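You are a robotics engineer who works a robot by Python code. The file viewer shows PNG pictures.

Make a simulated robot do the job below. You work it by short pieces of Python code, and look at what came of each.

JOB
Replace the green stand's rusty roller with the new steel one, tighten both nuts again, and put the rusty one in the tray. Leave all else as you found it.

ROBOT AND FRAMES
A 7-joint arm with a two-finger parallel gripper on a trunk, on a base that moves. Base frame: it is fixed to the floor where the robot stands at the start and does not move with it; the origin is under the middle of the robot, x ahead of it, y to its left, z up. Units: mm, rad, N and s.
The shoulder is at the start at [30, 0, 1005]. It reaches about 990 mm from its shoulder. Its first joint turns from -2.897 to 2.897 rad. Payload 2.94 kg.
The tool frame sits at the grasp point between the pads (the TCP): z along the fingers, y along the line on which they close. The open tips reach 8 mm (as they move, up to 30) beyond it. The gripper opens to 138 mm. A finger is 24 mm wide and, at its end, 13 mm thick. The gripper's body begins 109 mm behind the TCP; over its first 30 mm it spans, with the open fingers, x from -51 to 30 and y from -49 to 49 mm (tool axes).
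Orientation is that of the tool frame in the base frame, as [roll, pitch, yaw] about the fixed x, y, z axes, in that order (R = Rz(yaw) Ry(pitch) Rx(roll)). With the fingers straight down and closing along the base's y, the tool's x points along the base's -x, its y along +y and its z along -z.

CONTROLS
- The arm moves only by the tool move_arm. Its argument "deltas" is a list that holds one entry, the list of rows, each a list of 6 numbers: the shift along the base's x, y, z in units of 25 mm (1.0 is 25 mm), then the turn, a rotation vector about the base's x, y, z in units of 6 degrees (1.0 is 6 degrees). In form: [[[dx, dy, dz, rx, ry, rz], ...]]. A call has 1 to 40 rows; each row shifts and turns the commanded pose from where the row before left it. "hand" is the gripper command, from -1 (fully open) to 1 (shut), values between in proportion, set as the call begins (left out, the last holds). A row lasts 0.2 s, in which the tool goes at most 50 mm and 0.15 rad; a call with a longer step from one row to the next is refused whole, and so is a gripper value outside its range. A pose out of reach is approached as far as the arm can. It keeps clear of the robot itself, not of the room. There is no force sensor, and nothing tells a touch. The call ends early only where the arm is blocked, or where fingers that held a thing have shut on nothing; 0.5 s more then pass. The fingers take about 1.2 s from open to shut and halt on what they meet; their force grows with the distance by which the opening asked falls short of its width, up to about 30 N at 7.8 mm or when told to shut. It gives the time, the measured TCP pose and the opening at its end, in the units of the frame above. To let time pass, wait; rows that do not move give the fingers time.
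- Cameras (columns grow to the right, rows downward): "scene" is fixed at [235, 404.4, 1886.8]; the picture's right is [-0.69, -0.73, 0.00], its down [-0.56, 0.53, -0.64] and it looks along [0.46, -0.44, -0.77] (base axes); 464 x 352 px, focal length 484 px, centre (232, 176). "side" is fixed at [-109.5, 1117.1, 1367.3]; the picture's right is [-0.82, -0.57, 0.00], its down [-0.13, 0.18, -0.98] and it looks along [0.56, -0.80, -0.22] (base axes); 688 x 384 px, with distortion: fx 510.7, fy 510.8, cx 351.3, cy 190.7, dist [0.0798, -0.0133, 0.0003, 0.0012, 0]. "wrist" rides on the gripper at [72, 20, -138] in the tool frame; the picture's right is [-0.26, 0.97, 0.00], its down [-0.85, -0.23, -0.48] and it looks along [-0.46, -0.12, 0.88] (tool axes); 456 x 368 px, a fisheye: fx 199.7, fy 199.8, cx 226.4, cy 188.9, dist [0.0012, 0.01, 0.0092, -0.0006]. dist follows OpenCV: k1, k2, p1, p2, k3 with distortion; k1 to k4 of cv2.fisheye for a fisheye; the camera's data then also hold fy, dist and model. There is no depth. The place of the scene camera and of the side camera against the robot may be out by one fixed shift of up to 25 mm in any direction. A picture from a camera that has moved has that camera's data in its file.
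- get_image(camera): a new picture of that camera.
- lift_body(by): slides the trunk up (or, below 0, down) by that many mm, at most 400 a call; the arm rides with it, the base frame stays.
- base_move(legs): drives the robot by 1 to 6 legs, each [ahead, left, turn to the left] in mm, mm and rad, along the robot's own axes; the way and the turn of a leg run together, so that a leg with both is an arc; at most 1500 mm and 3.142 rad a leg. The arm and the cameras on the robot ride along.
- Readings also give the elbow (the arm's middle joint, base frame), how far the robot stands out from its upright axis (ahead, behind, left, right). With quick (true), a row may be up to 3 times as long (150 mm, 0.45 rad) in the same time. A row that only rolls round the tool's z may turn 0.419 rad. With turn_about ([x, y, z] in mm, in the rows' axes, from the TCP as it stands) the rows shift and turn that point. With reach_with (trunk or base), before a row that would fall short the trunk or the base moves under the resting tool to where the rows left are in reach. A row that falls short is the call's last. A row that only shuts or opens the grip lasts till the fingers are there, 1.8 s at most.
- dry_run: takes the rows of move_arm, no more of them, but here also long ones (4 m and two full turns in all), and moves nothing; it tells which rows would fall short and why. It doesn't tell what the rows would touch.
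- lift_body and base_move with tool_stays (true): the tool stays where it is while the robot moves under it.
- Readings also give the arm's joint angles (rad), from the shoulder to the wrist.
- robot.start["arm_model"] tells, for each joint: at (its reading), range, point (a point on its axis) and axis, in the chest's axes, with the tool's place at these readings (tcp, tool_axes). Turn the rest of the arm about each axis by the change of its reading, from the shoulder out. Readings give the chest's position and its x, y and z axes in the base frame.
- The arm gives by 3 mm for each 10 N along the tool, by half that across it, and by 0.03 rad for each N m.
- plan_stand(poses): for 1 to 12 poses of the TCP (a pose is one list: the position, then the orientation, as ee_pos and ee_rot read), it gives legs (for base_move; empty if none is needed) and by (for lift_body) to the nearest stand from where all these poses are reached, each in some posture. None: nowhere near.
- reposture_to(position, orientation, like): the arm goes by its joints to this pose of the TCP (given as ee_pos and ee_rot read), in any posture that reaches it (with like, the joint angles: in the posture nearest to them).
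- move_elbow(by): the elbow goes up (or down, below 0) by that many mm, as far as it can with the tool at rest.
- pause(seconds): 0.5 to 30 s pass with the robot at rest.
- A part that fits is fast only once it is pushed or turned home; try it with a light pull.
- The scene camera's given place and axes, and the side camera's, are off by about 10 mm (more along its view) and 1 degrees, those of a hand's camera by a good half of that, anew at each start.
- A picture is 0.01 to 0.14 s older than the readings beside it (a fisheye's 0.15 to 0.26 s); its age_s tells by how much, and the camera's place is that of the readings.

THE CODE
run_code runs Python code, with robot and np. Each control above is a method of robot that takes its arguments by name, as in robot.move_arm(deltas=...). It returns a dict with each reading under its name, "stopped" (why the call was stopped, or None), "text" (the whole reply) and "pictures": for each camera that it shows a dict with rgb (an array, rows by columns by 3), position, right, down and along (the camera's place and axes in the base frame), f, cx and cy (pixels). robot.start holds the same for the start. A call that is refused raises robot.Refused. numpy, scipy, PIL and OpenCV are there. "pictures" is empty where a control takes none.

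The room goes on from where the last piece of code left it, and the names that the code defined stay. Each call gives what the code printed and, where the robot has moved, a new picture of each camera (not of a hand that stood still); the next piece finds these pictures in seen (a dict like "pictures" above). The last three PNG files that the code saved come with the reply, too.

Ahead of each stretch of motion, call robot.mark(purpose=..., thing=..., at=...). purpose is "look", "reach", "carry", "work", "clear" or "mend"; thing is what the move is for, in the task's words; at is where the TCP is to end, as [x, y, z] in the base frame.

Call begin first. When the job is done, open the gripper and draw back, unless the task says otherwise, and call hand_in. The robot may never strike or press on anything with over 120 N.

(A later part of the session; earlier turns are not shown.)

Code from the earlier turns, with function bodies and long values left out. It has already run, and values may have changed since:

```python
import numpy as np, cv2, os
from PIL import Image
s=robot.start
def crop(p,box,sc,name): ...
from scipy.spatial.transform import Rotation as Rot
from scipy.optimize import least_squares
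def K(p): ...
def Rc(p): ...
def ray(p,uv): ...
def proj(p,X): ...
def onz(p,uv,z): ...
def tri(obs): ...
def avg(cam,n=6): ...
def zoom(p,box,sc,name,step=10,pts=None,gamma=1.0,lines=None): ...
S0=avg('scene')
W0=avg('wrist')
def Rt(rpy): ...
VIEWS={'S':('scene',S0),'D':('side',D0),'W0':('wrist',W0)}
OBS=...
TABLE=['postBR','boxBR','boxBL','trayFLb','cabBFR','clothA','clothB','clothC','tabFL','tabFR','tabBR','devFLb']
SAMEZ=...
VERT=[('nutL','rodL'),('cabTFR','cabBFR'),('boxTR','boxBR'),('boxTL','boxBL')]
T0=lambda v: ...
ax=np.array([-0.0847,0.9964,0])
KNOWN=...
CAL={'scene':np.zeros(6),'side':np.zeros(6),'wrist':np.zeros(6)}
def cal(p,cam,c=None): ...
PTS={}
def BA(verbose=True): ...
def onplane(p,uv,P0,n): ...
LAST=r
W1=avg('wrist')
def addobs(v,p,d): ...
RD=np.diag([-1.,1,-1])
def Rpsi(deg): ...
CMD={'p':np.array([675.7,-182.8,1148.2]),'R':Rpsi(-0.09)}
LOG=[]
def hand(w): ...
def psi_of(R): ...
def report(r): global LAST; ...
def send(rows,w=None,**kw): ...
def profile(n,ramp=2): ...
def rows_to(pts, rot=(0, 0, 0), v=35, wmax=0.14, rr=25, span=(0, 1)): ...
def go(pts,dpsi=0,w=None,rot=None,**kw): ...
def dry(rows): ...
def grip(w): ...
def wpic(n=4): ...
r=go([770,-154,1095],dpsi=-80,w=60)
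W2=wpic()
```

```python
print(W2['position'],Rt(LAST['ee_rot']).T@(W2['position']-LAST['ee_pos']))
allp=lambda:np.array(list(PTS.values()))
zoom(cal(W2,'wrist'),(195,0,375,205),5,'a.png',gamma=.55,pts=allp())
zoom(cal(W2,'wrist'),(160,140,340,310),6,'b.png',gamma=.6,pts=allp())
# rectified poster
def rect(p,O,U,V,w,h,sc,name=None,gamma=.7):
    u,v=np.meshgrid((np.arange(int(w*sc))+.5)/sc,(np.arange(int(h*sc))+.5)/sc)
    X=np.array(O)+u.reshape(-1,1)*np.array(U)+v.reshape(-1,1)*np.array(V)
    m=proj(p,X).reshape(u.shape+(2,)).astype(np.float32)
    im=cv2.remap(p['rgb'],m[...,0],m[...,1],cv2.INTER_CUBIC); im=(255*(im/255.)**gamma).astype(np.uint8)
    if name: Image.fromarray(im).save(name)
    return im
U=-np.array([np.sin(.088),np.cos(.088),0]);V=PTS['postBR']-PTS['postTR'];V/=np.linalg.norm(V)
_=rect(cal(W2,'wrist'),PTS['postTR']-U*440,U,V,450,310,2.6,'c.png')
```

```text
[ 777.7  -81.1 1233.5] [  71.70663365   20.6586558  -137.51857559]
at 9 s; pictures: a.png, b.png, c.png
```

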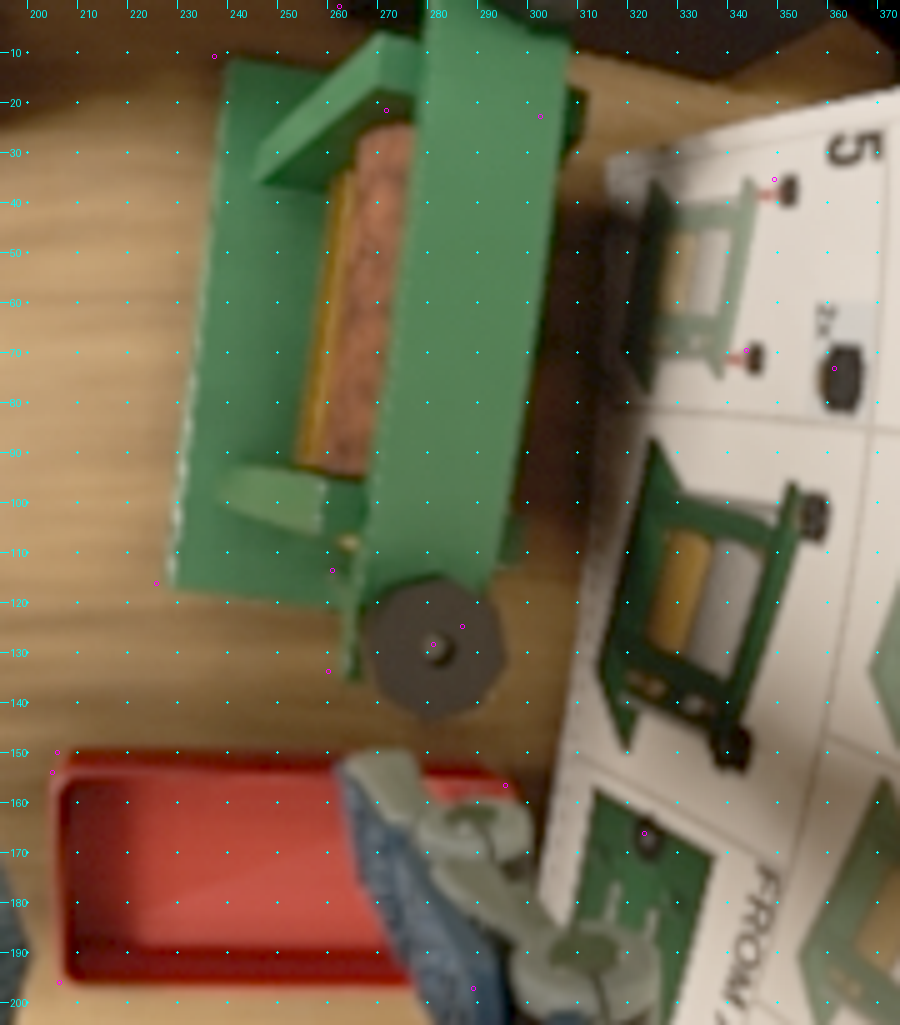

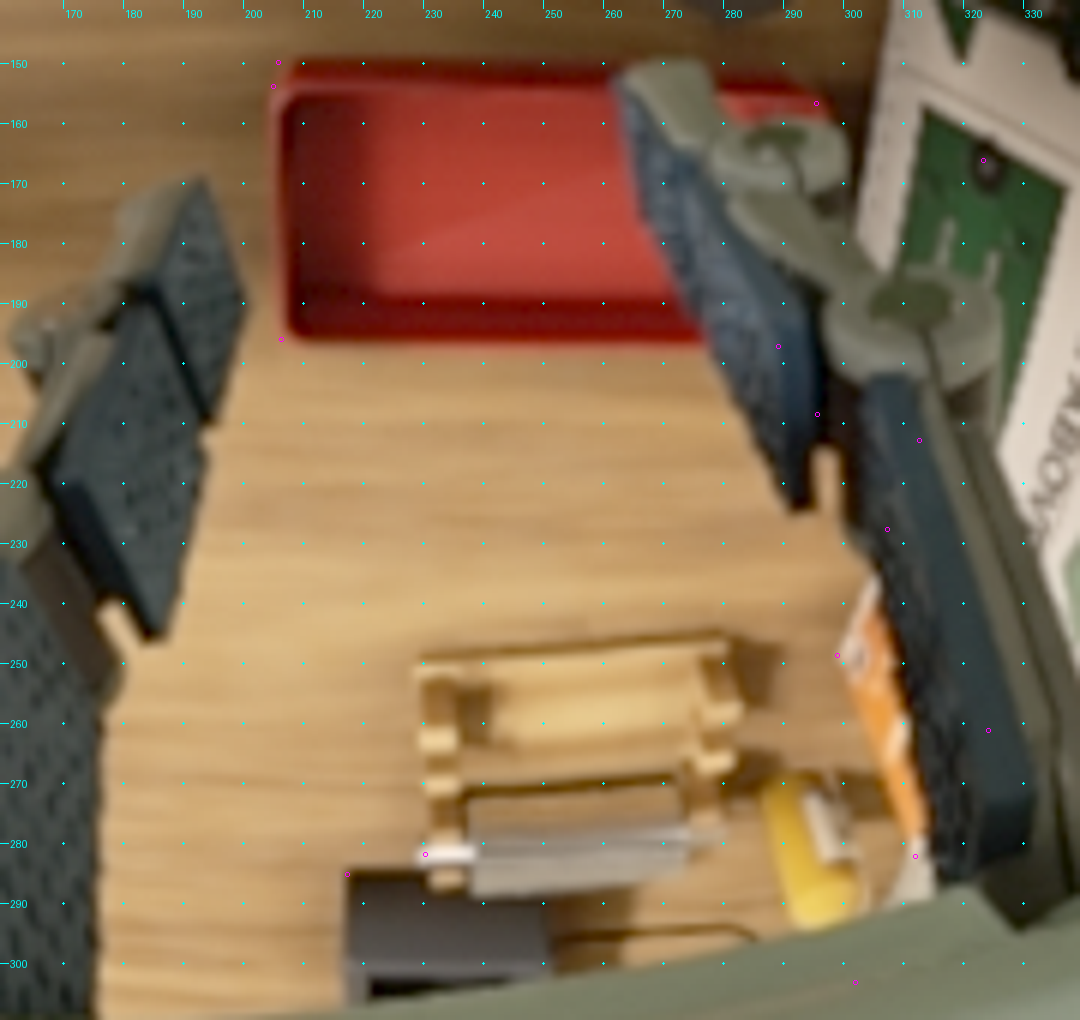

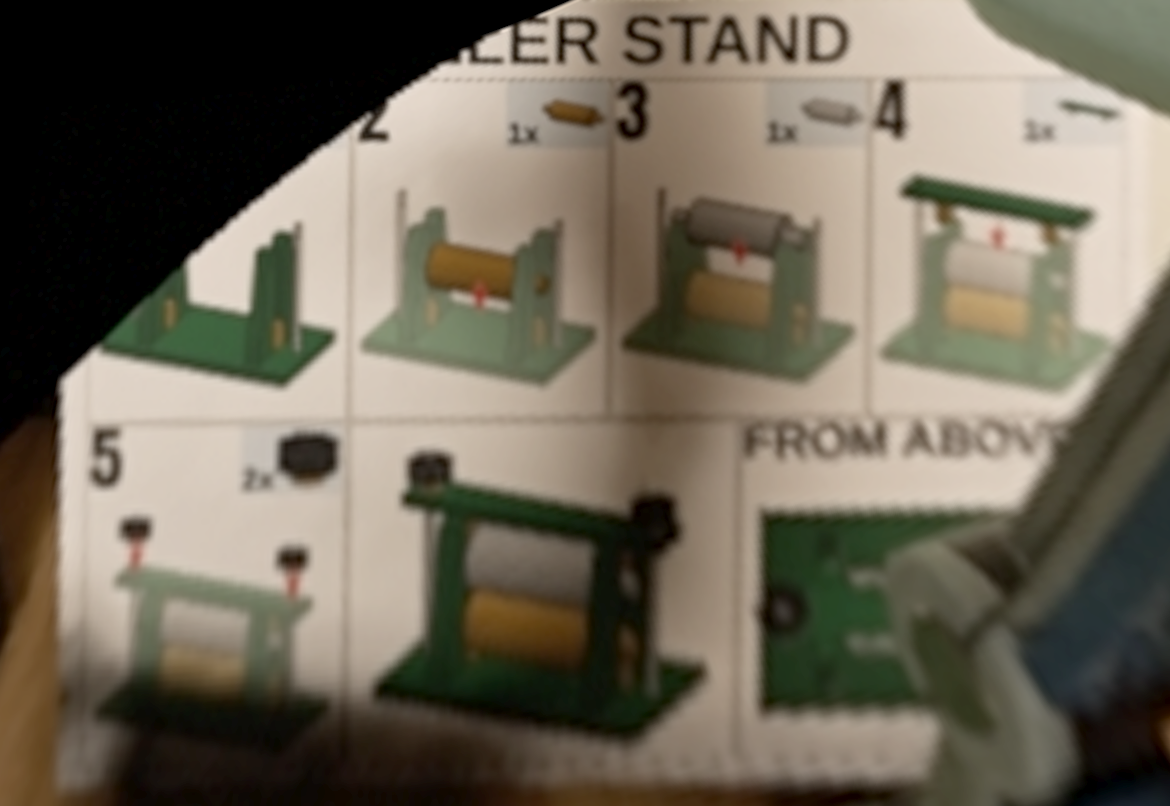

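```python
addobs('W2',W2,{'nutR':(282,129.2),'baseFR':(227.8,117.2),'baseFL':(240,11),'pNut':(362.6,75.2),'pn1':(352.3,37.8),'pn2':(345.5,71.2),'pa2':(324,167),'trayFRt':(206.5,197.2),'trayFLt':(204.8,153.8),'devFLb':(217,284.3),'newN':(229.3,282.2),'barFR':(263,136)})
BA(['nutL','nutR','baseFR','baseFL','cabTFR','cabTBR','barFR','barFL','newN','devFLb'])
def top(p,c,size=60,sc=8,gamma=.5,cam='wrist',mark=True):
    # view from above on the plane z=c[2]: up=+x, left=+y, centre c
    sz=np.broadcast_to(size,2)
    im=rect(cal(p,cam),[c[0]+sz[1]/2,c[1]+sz[0]/2,c[2]],[0,-1,0],[-1,0,0],sz[0],sz[1],sc,gamma=gamma).copy()
    if mark:
        for i in range(-30,31):
            for j in range(-30,31):
                cv2.circle(im,(int(round(im.shape[1]/2+i*10*sc)),int(round(im.shape[0]/2+j*10*sc))),2 if i==j==0 else 1,(0,255,255) if (i or j) else (255,0,255),-1)
    return im
def save(ims,name): Image.fromarray(np.hstack(ims)).save(name)
save([top(W2,PTS['nutR']),top(W1,PTS['nutR']),top(S0,PTS['nutR'],cam='scene')],'a.png')
```

```text
S rms 0.26 []
D rms 0.34 [('baseFL', [-1.3, 0.0])]
W0 rms 0.37 [('trayBRt', [0.6, 1.0])]
W1 rms 0.39 [('trayBRt', [0.1, -1.1]), ('rodR', [0.3, -1.6])]
W2 rms 0.38 []
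scene [-0.2  1.9 14.8] [ 0.8  -0.54  0.9 ]
side [-6.  10.5 15.8] [ 0.53 -0.2  -0.35]
wrist [-6.8  2.2  5.1] [-0.03 -0.86  0.78]
nutL [869.5  49.1 993.1] [1.4 1.2 1.9]
nutR [ 836.1 -135.2  992.9] [0.8 0.7 1.9]
baseFR [ 769.9 -138.   835.9] [0.9 0.8 2.1]
baseFL [808.7  73.5 836.1] [1.1 1.2 2. ]
cabTFR [ 857.9  100.3 1119.5] [1.1 1.2 1.7]
cabTBR [1013.2   87.3 1119.6] [2.  1.7 1.8]
devFLb [ 697.  -674.2  827.1] [1.4 2.7 2.5]
newN [ 744.3 -598.2  870.2] [1.7 3.5 3.3]
barFR [ 815.3 -147.4  970.4] [0.9 0.7 2. ]
barFL [854.7  65.2 970.4] [1.7 1.6 2. ]
at 9 s; pictures: a.png
```

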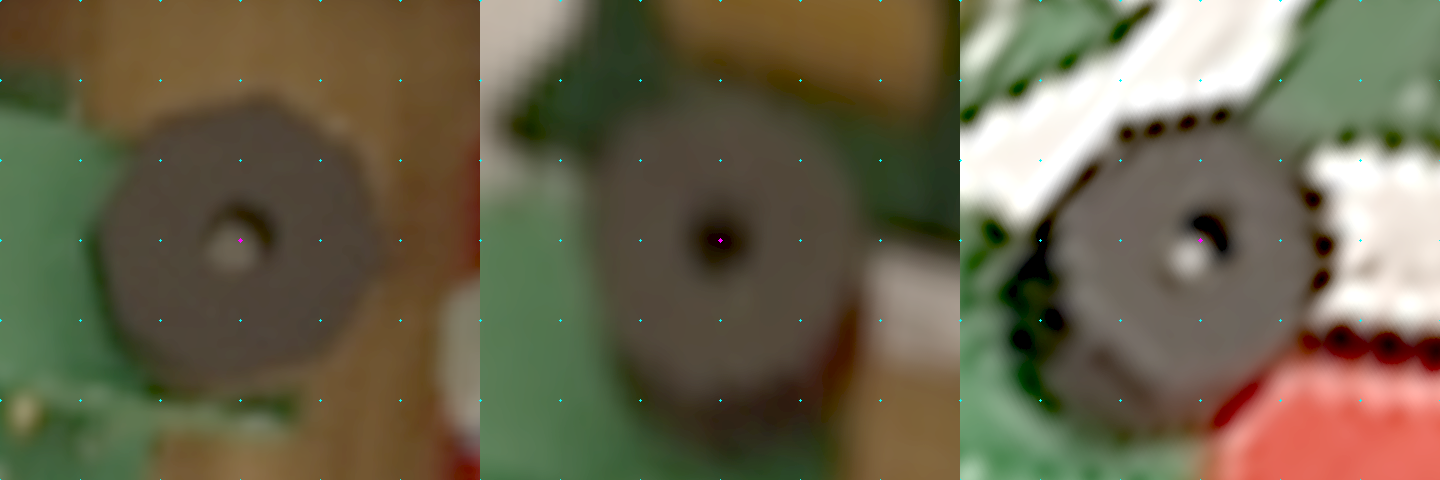

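```python
robot.mark(purpose='reach',thing='right nut of the green stand',at=[836,-135,1010])
r=go([[836,-135.3,1065],[836,-135.3,1042]],dpsi=-122.5-psi_of(CMD['R']))
W3=wpic()
print(W3['position'],Rt(LAST['ee_rot']).T@(W3['position']-LAST['ee_pos']),CMD['R'].T@(W3['position']-CMD['p']))
zoom(cal(W3,'wrist'),(150,0,400,250),4,'a.png',gamma=.55,pts=allp())
save([top(W3,PTS['nutR'],90)],'b.png')
D=avg('side',3);zoom(cal(D,'side'),(265,100,365,230),8,'c.png',gamma=.7,pts=[CMD['p']+[0,0,109],CMD['p']-[0,0,29]])
```

```text
t 10.9 pos [835.7, -135.7, 1042.1] err [-0.3 -0.4  0.1] psi -122.8 rerr [ 0.001 -0.002 -0.006] open 60.6 q [-0.195, 0.667, -0.091, 1.454, 0.066, 1.021, 2.231] stopped None
[ 890.3  -85.3 1181.1] [  72.22578177   18.79034652 -138.82607581] [  71.34494102   18.93117509 -139.1       ]
at 11 s; pictures: scene, wrist, side, a.png, b.png, c.png
```

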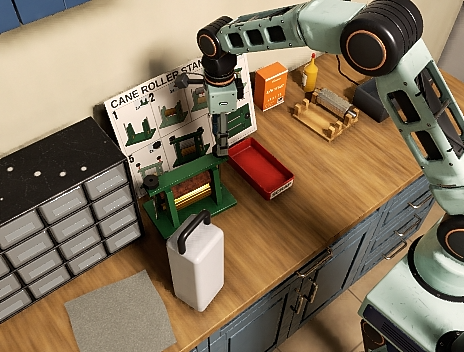

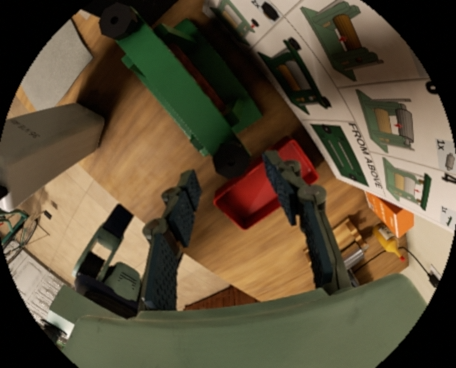

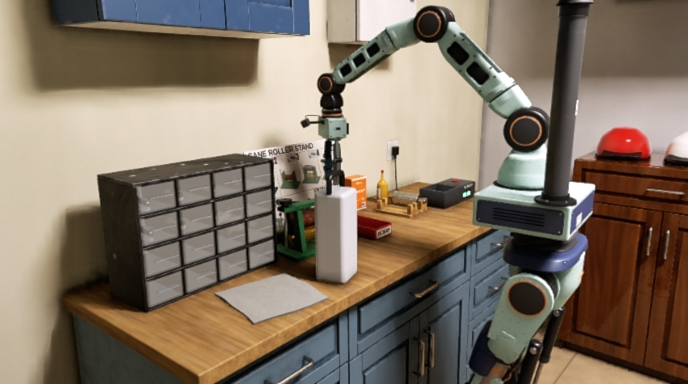

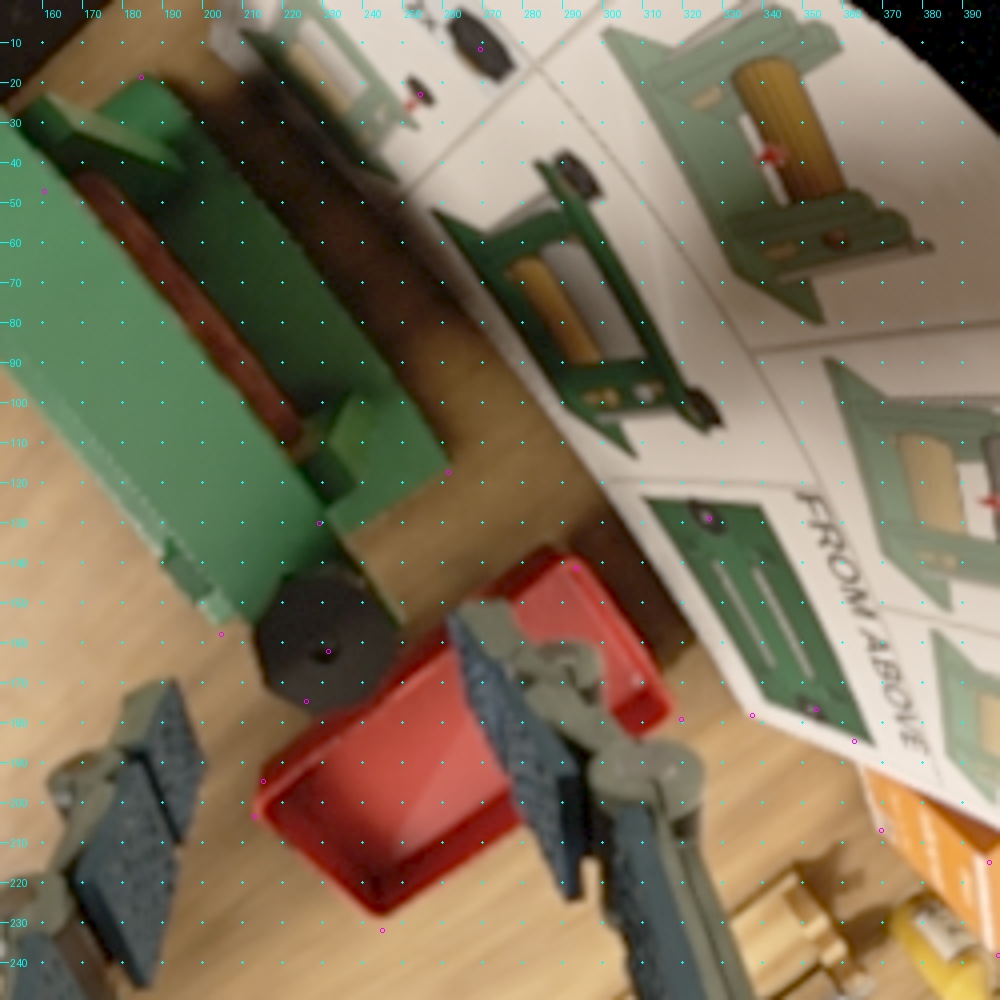

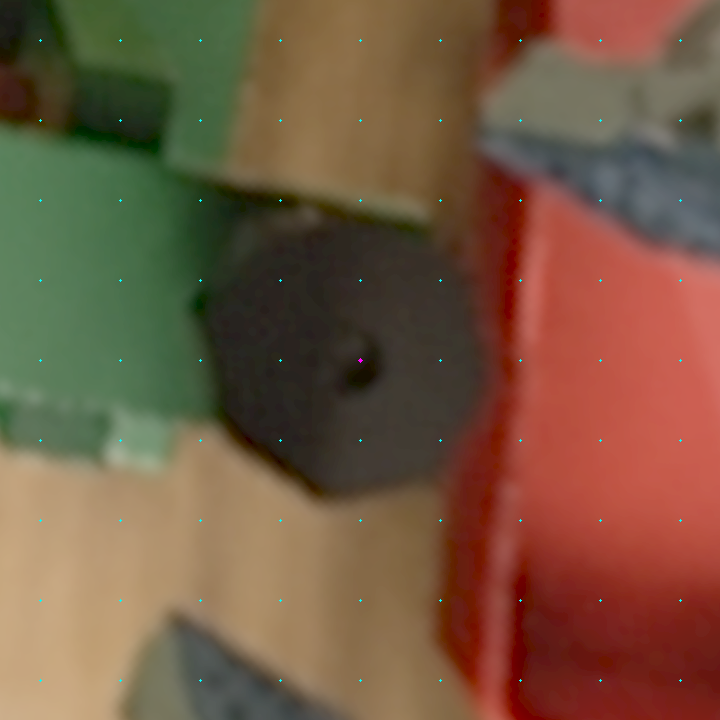

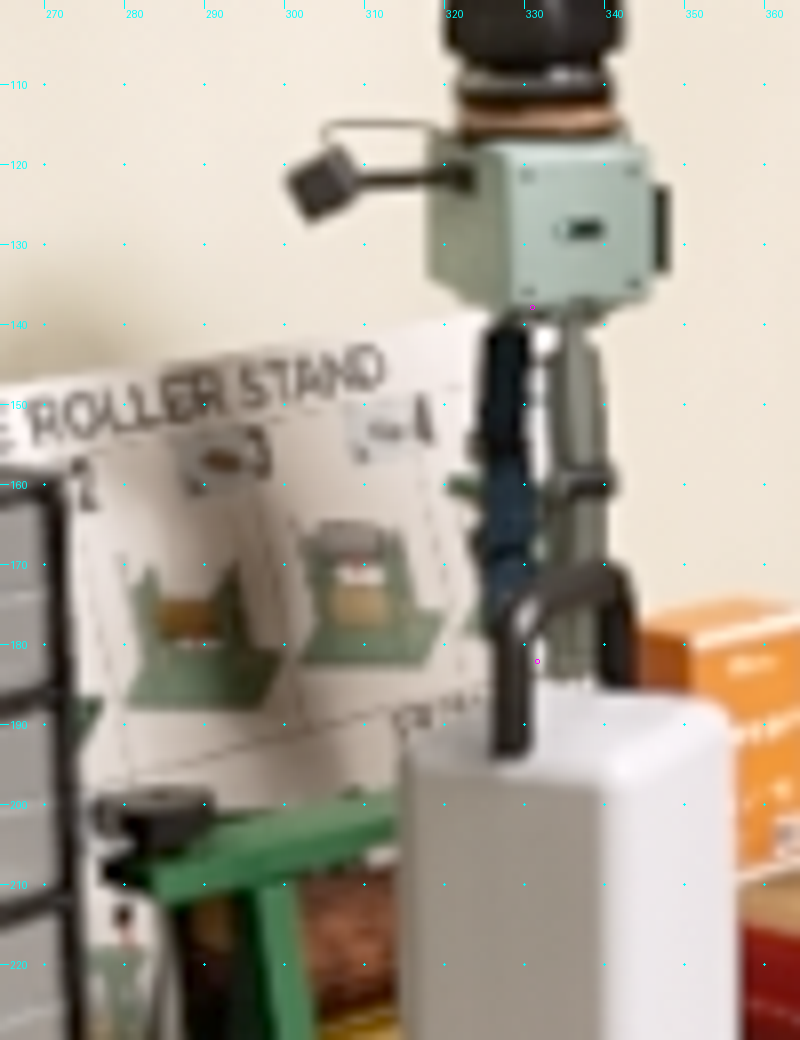

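```python
zoom(cal(W3,'wrist'),(60,0,200,110),8,'a.png',gamma=.45,pts=allp())
zoom(cal(W3,'wrist'),(165,110,305,220),8,'b.png',gamma=.45,pts=allp())
zoom(cal(W3,'wrist'),(300,150,456,290),7,'c.png',gamma=.7,pts=allp())
```

```text
at 11 s; pictures: a.png, b.png, c.png
```

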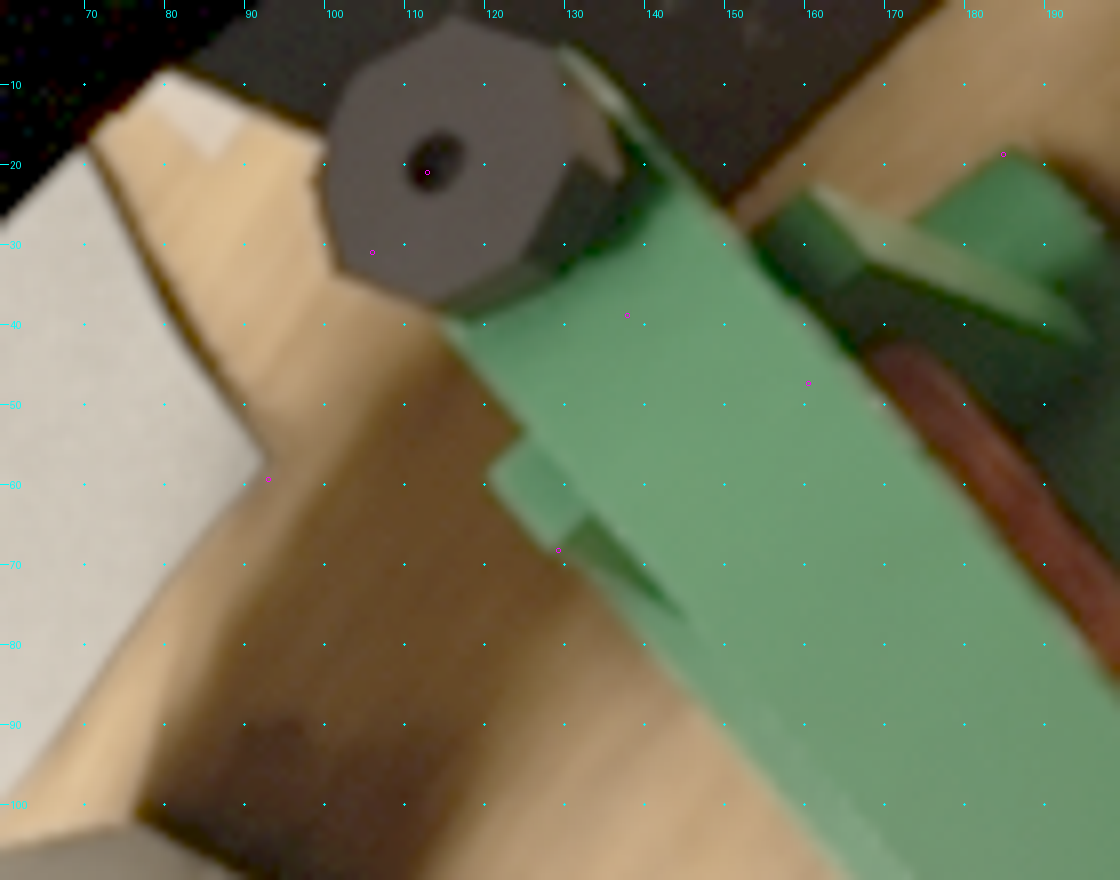

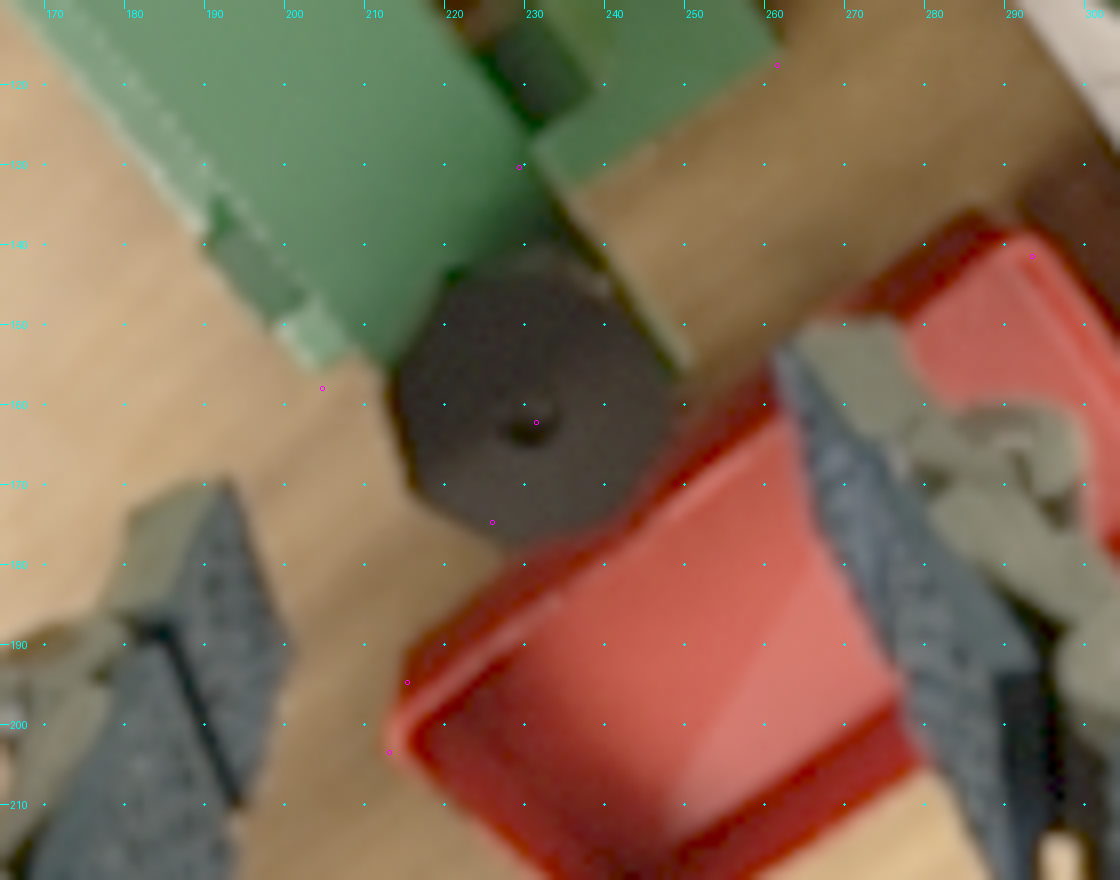

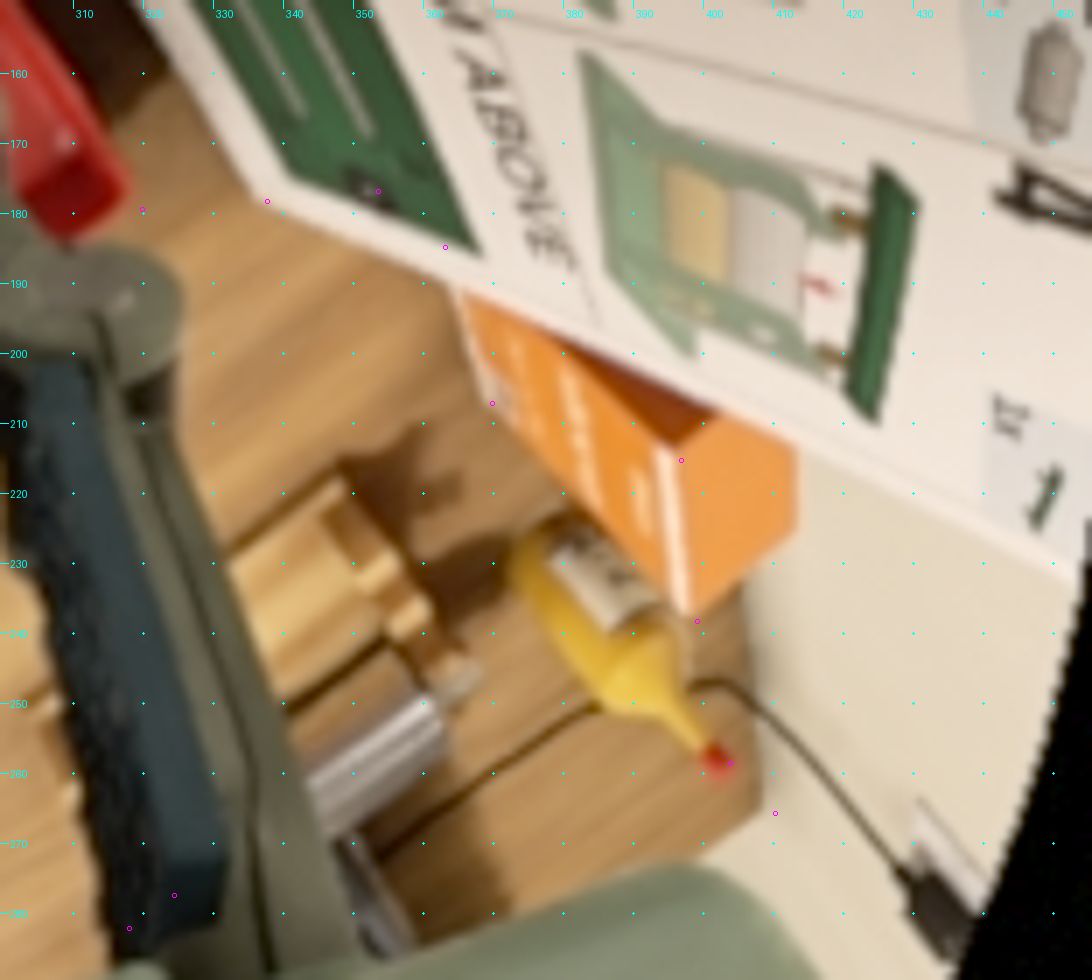

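```python
addobs('W3',W3,{'nutL':(114,19.7),'nutR':(230.6,161.3),'baseBL':(185.7,17.6),'baseBR':(262.3,115),'baseFR':(203.8,156.3),'baseFL':(127.8,66.8),'clothA':(93.5,57),'pNut':(270,10.8),'pn2':(254.5,22.3),'pa2':(326.3,128.5),'pa1':(352.2,176.7),'postBR':(335.5,177.5),'boxTL':(395.5,214),'boxTR':(398,238.3),'bottle':(402,258.3),'tabBR':(408.5,265.3),'barBR':(251,155.3),'barBL':(129.8,4.8)})
del OBS['baseFL']['W3']
SAMEZ[-1]+=['barBR','barBL']; PTS['barBR']=np.array([850,-153,970.]);PTS['barBL']=np.array([890,60,970.])
# nominal wrist camera in the tool frame
RcT=Rot.from_matrix([ (lambda u:u[0]@u[2])(np.linalg.svd(Rc(W)))@Rt(e) for W,e in((W0,s['ee_rot']),(W1,[3.141,0.001,3.139]),(W2,LOG[0][1]['ee_rot']),(W3,LOG[1][1]['ee_rot']))])
print((RcT*RcT.mean().inv()).as_rotvec().round(4))
WT={k:v for k,v in W0.items()}; WT['position']=np.array([72,19.6,-138.2]); WT['right'],WT['down'],WT['along']=RcT.mean().as_matrix()
FING=[((1,-69,0),(148,190)),((-1,-69,0),(158.5,211.5)),((1,69,0),(313,150.5)),((-1,69,0),(314.5,176.5)),
      ((1,-30.3,1),(193,168.9)),((-1,-30.3,1),(201.2,190)),((1,30.3,1),(261,152.3)),((-1,30.3,1),(266,175))]
def BA(verbose=True):
    names=list(OBS)
    for n in names:
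        if n not in PTS:
            o=[(cal(VIEWS[v][1],VIEWS[v][0]),uv) for v,uv in OBS[n].items()]
            PTS[n]=tri(o)[0] if len(o)>1 else onz(*o[0],900)
    wv=[v for v in VIEWS if VIEWS[v][0]=='wrist']; k0=22+6*len(wv)
    x0=np.r_[CAL['scene'],CAL['side'],CAL['wrist'],45,11.5,8,29.5,np.zeros(6*len(wv)),np.concatenate([PTS[n] for n in names])]
    idx={n:i for i,n in enumerate(names)}
    per={v:([idx[n] for n in names if v in OBS[n]],np.array([OBS[n][v] for n in names if v in OBS[n]])) for v in VIEWS}
    sg=np.array([1.2 if n[:4] in('tray','clot','tabF','tabB','rodR','rodL','hA','hB','newN') else .5 for n in names])
    def f(x,rep=False):
        C={'scene':x[:6],'side':x[6:12],'wrist':x[12:18]}; X=x[k0:].reshape(-1,3); r=[]; dv=x[22:k0].reshape(-1,6)
        V={v:cal(p,c,C[c]+(dv[wv.index(v)] if v in wv else 0)) for v,(c,p) in VIEWS.items()}
        r+=[dv[:,:3].ravel()/.6,dv[:,3:].ravel()/.001,[(x[19]-11.5)/.7,(x[20]-8)/.5,(x[21]-29.3)/.7]]
        for v,(ii,uv) in per.items():
            if not ii: continue
            e=np.atleast_2d(proj(V[v],X[ii]))-uv; r.append((e/sg[ii,None]).ravel())
            if rep: print(v,'rms',np.sqrt((e**2).mean()).round(2),[(names[i],a.round(1).tolist()) for i,a in zip(ii,e) if np.abs(a).max()>1.2],dv[wv.index(v),:3].round(1) if v in wv else '')
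        for v,Xk,uv,s_ in KNOWN[:2]: r.append((proj(V[v],Xk)-uv)/s_)
        e=proj(cal(WT,'wrist',C['wrist']),[[a*x[19],b,x[20+c]] for (a,b,c),_ in FING])-[u for _,u in FING]; r.append(e.ravel()/.8)
        if rep: print('fingers',x[19:22].round(1),e.round(1).tolist())
        ring=T0([0,0,-272])+ax*x[18]
        r.append((proj(V['S'],ring)-(323.7,172.3))/1.5); r.append((proj(V['D'],ring)-(426.8,37.8))/1)
        for c,sp,sr in(('scene',15,.015),('side',15,.015),('wrist',6,.012)): r+= [C[c][:3]/sp,C[c][3:]/sr]
        for g in SAMEZ:
            z=X[[idx[n] for n in g],2]; r.append((z-z.mean())/(1.5 if g is TABLE else .5))
        for a,b in VERT: r.append((X[idx[a],:2]-X[idx[b],:2])/1)
        return np.concatenate(r)
    o=least_squares(f,x0,loss='soft_l1',f_scale=1.5,x_scale='jac',max_nfev=25); x=o.x
    CAL.update(scene=x[:6],side=x[6:12],wrist=x[12:18])
    sd=np.sqrt(np.diag(np.linalg.pinv(o.jac.T@o.jac)))
    f(x,True)
    for c in CAL: print(c,CAL[c][:3].round(1),np.degrees(CAL[c][3:]).round(2))
    for n in names:
        PTS[n]=x[k0:].reshape(-1,3)[idx[n]]
        if verbose is True or (verbose and n in verbose): print(n,PTS[n].round(1),sd[k0:].reshape(-1,3)[idx[n]].round(1))
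    print('table',np.mean([PTS[n][2] for n in TABLE]))
KEY=['nutL','nutR','baseFR','baseFL','baseBR','baseBL','cabTFR','cabTBR','barFR','barFL','barBR','barBL','newN']
BA(KEY)
save([top(W3,PTS['nutL']),top(W3,PTS['nutR']),top(W2,PTS['nutR'])],'a.png')
```

```text
[[ 0.0002  0.001   0.0005]
 [-0.0009 -0.0005  0.0006]
 [ 0.0008 -0.0008 -0.0004]
 [-0.0002  0.0003 -0.0007]]
S rms 0.31 [('rodL', [1.2, -0.6])] 
D rms 0.43 [('baseFL', [-1.2, 0.4]), ('tabFR', [-0.5, -1.3])] 
W0 rms 0.39 [] [ 0.2 -0.1  0.1]
W1 rms 0.45 [('rodR', [0.2, -2.5])] [-0.4  0.4  0.1]
W2 rms 0.33 [] [-0.5 -0.3 -0.2]
W3 rms 0.24 [] [ 0.2  0.1 -0.3]
fingers [11.3  7.8 29.3] [[0.1, -0.2], [0.1, -0.1], [-0.3, 0.3], [-0.2, -0.3], [0.9, -0.3], [0.3, 0.3], [0.2, -0.0], [-0.4, 0.5]]
scene [-1.8  1.2 10.3] [ 0.9  -0.56  0.55]
side [-13.9  10.    6.1] [ 0.64 -0.45 -0.57]
wrist [-6.   1.2  6.3] [-0.02 -0.91  0.48]
nutL [872.8  48.9 990.3] [0.9 1.1 1.2]
nutR [ 837.3 -135.1  990.3] [0.6 0.7 1.2]
baseFR [ 771.7 -137.2  831. ] [0.8 0.8 1.6]
baseFL [811.7  74.9 831.3] [1.2 1.3 1.6]
baseBL [937.5  52.1 831.1] [1.2 1.4 1.7]
cabTFR [ 861.2  101.  1118.2] [1.2 1.2 1.3]
cabTBR [1017.1   87.2 1118.4] [2.1 1.8 1.3]
newN [ 743.1 -600.7  865.2] [3.  6.6 5.5]
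barFR [ 816.5 -147.4  967.8] [1.  0.8 1.7]
barFL [857.7  66.1 967.8] [1.8 1.7 1.7]
baseBR [ 897.2 -160.1  831. ] [1.1 1.1 1.7]
barBR [ 852.1 -152.9  967.8] [0.8 1.  1.8]
barBL [894.1  60.  967.8] [1.  1.6 1.8]
table 821.7842897358496
at 11 s; pictures: a.png
```

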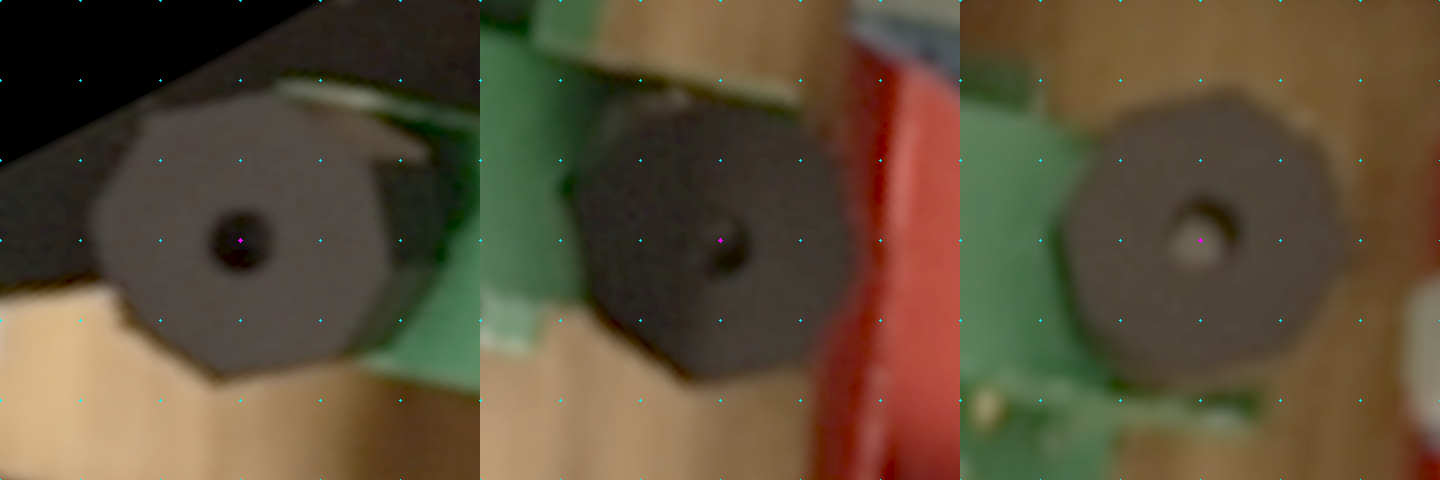

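```python
r=go([837.4,-135.0,1010],dpsi=-123.2-psi_of(CMD['R']),v=15)
r=grip(0)
W4=wpic(); S4=avg('scene',3)
zoom(cal(W4,'wrist'),(165,110,305,230),8,'a.png',gamma=.45,pts=allp())
zoom(cal(S4,'scene'),(130,100,250,250),7,'b.png',gamma=.6,pts=allp())
```

```text
t 12.1 pos [836.6, -136.4, 1011.1] err [-0.8 -1.4  1.1] psi -123.3 rerr [ 0.001 -0.001 -0.001] open 60.6 q [-0.194, 0.712, -0.093, 1.471, 0.075, 0.96, 2.231] stopped None
t 12.8 pos [836.5, -136.4, 1011.1] err [-0.9 -1.4  1.1] psi -123.3 rerr [ 0.001 -0.001 -0.001] open 35.3 q [-0.194, 0.712, -0.093, 1.471, 0.075, 0.96, 2.231] stopped None
at 13 s; pictures: scene, wrist, side, a.png, b.png
```

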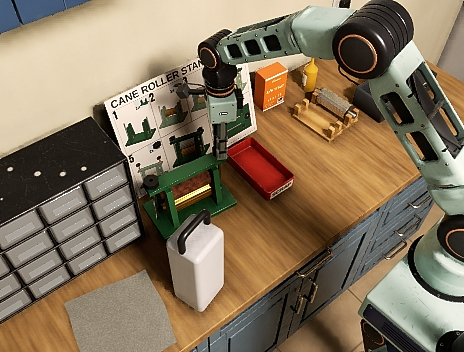

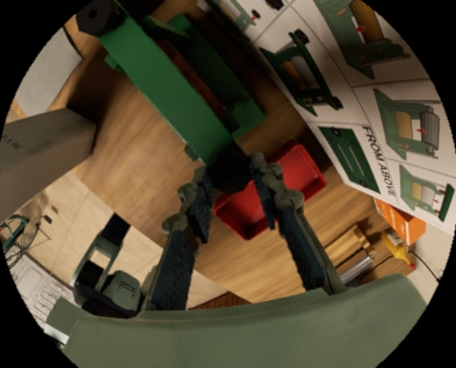

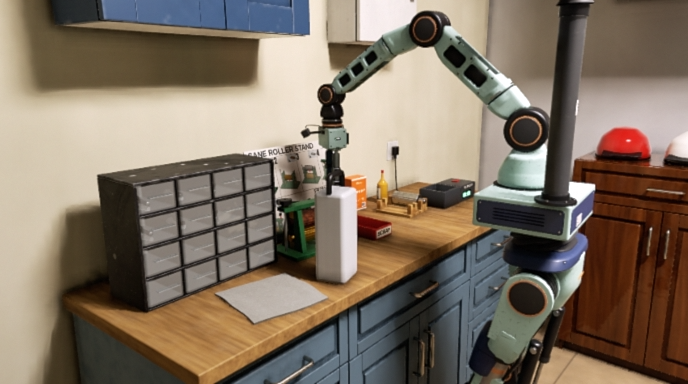

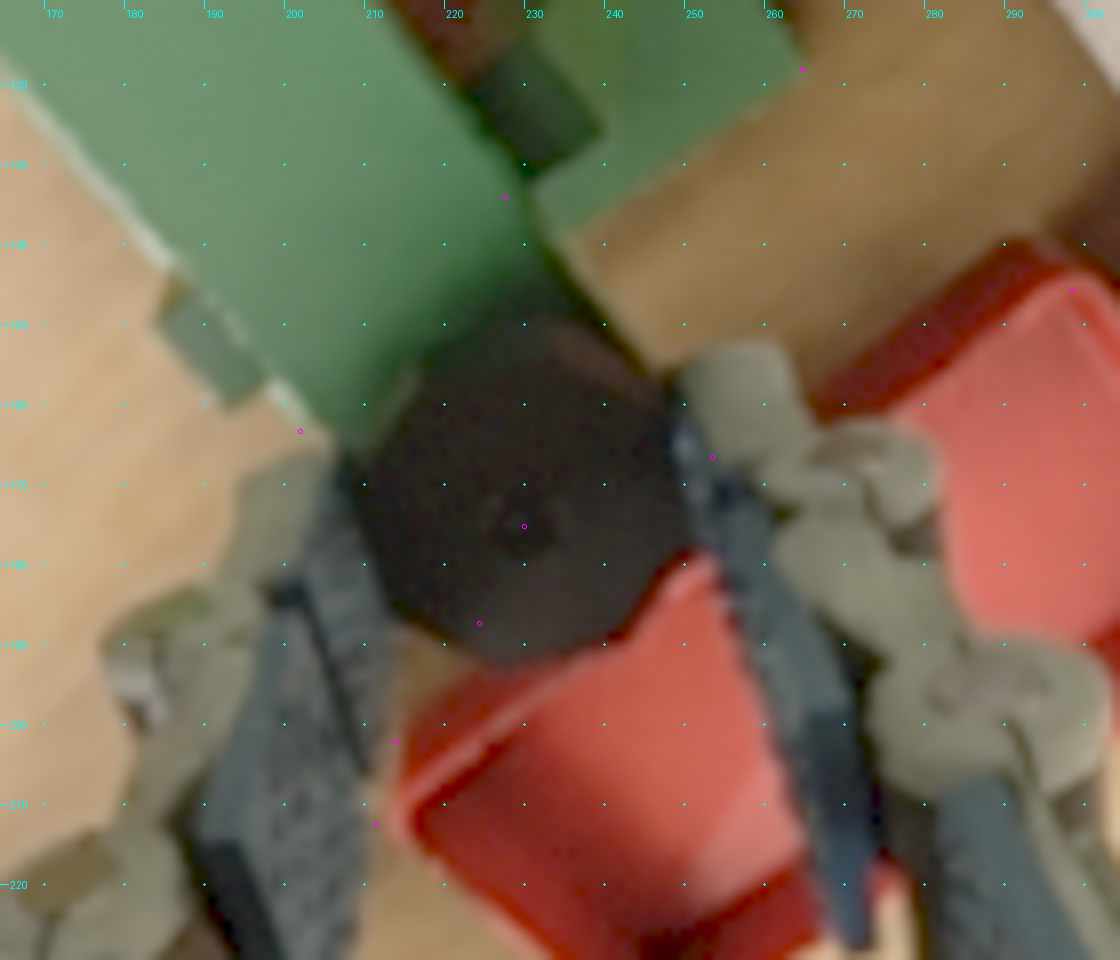

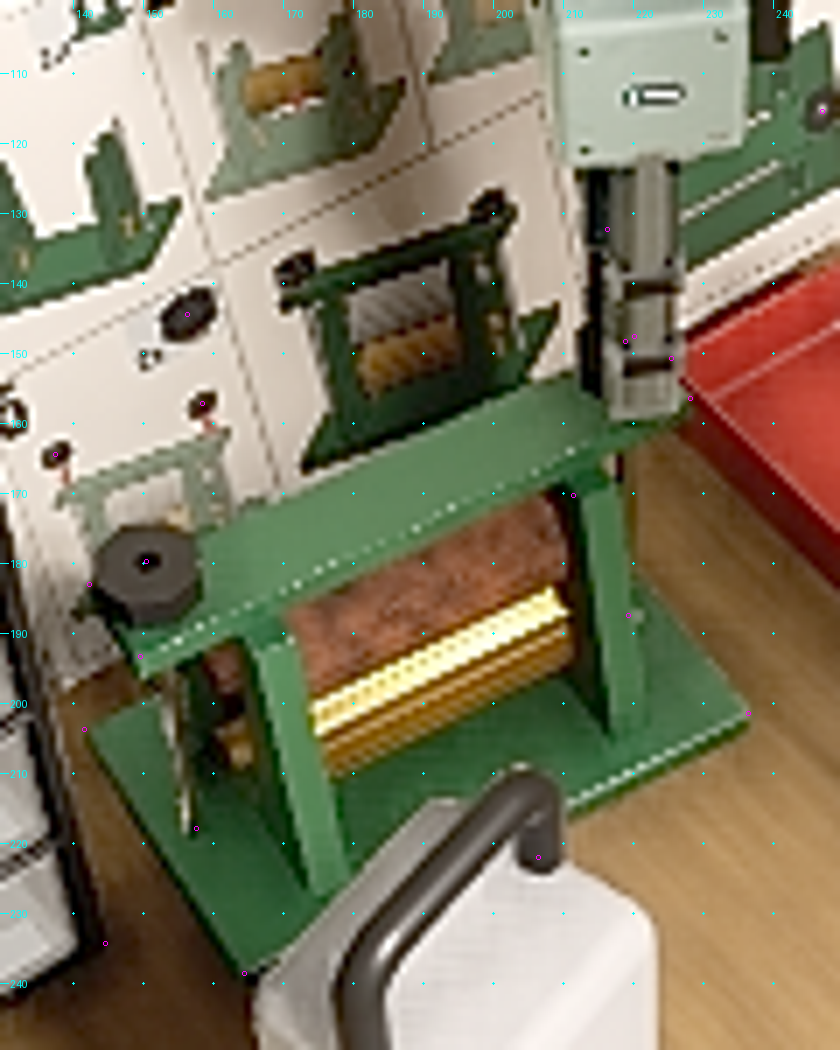

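```python
WTc=cal(WT,'wrist')
print(onz(WTc,(230.2,175),20.8),proj(WTc,[0,0,20.8]))
def twist(deg,dz=0,step=20,w=None):
    n=1
    while profile(n,1).max()*abs(deg)>step: n+=1
    pr=profile(n,1); rows=np.zeros((n,6)); rows[:,5]=np.radians(deg)*pr; rows[:,2]=dz*pr
    return send(rows,w)
def look(g=.45):
    global W,S
    W=wpic(); S=avg('scene',3)
    zoom(cal(W,'wrist'),(165,110,305,230),7,'a.png',gamma=g,pts=[PTS[k] for k in KEY])
    zoom(cal(S,'scene'),(130,120,250,250),7,'b.png',gamma=.6,pts=[PTS[k] for k in KEY])
    print('tcp by cam',(W['position']-Rt(LAST['ee_rot'])@WT['position']).round(1))
robot.mark(purpose='work',thing='right nut of the green stand',at=[837,-135,1010])
r=twist(90,step=15)
look()
```

```text
[ 0.83071229 -0.02503665 20.8       ] [230.46313131 175.85670318]
t 14.7 pos [838.6, -134.5, 1012.1] err [1.2 0.5 2.1] psi -33.1 rerr [-0.001  0.002  0.002] open 35.3 q [0.04, 0.731, 0.264, 1.461, -0.213, 0.977, 0.855] stopped None
tcp by cam [ 838.2 -135.1 1012.6]
at 15 s; pictures: scene, wrist, side, a.png, b.png
```

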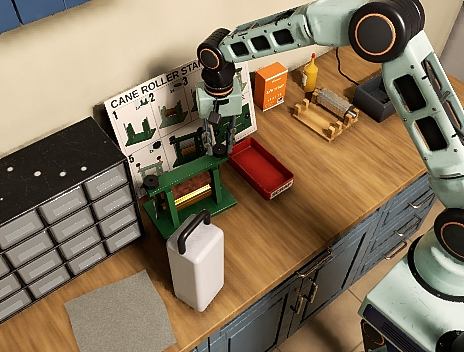

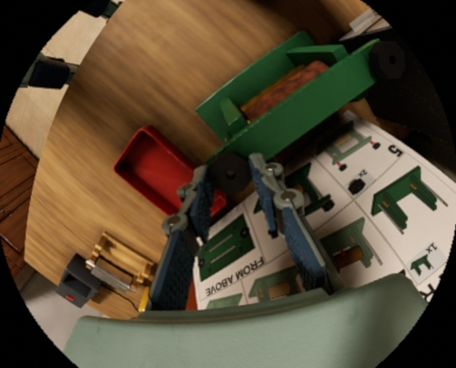

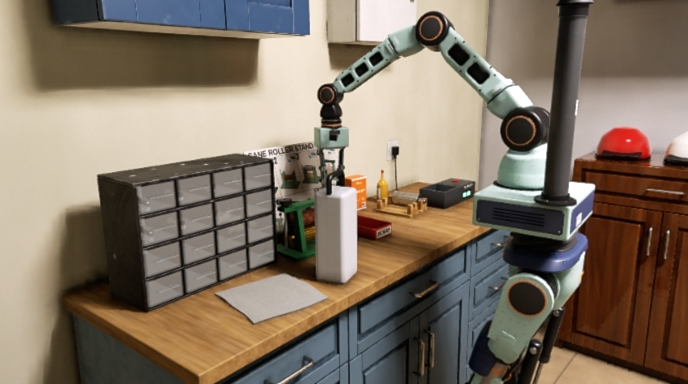

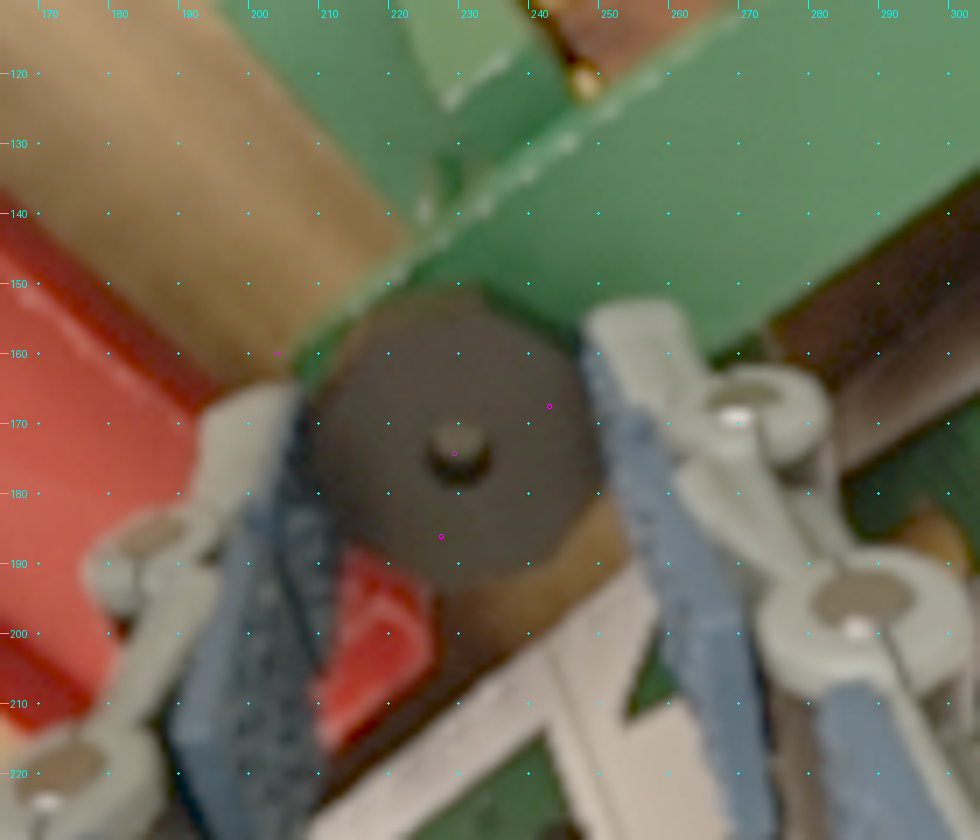

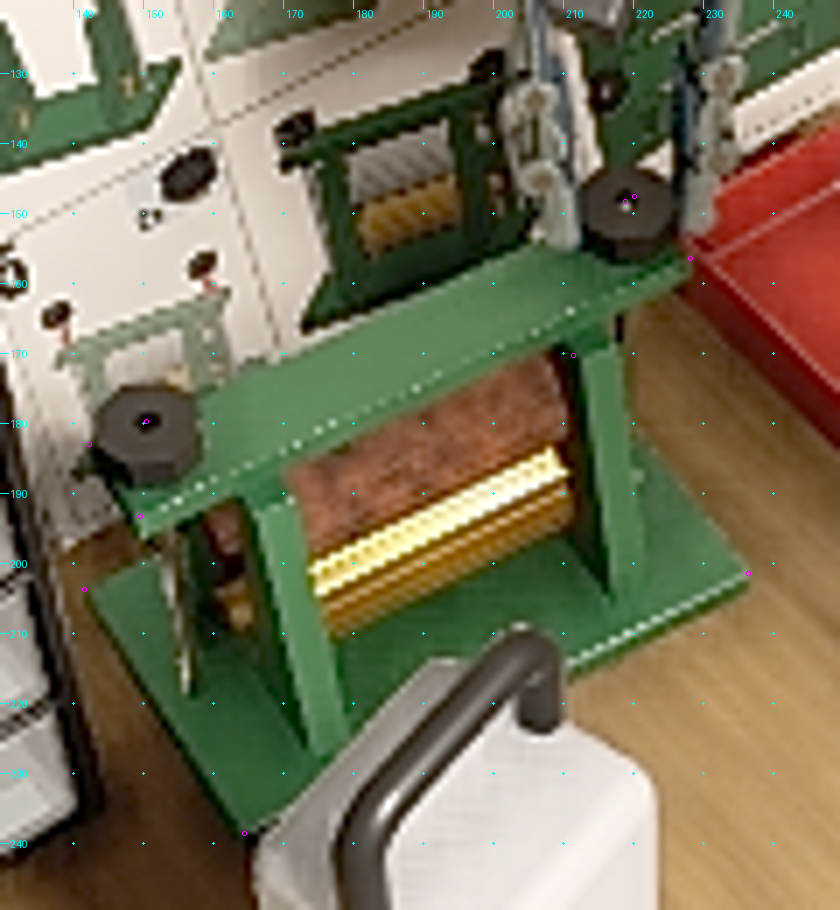

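```python
W5=W
dry([[0,0,0,0,0,np.radians(15)]]*15)
r=twist(180,dz=3)
look(); W6=W
```

```text
every row is in reach
t 17.1 pos [836.3, -134.7, 1013.0] err [-1.1  0.3 -0. ] psi 147.2 rerr [0.005 0.001 0.006] open 35.3 q [0.438, 0.929, 0.944, 1.471, -0.787, 1.148, -1.927] stopped None
tcp by cam [ 836.7 -132.8 1011.3]
at 17 s; pictures: scene, wrist, side, a.png, b.png
```

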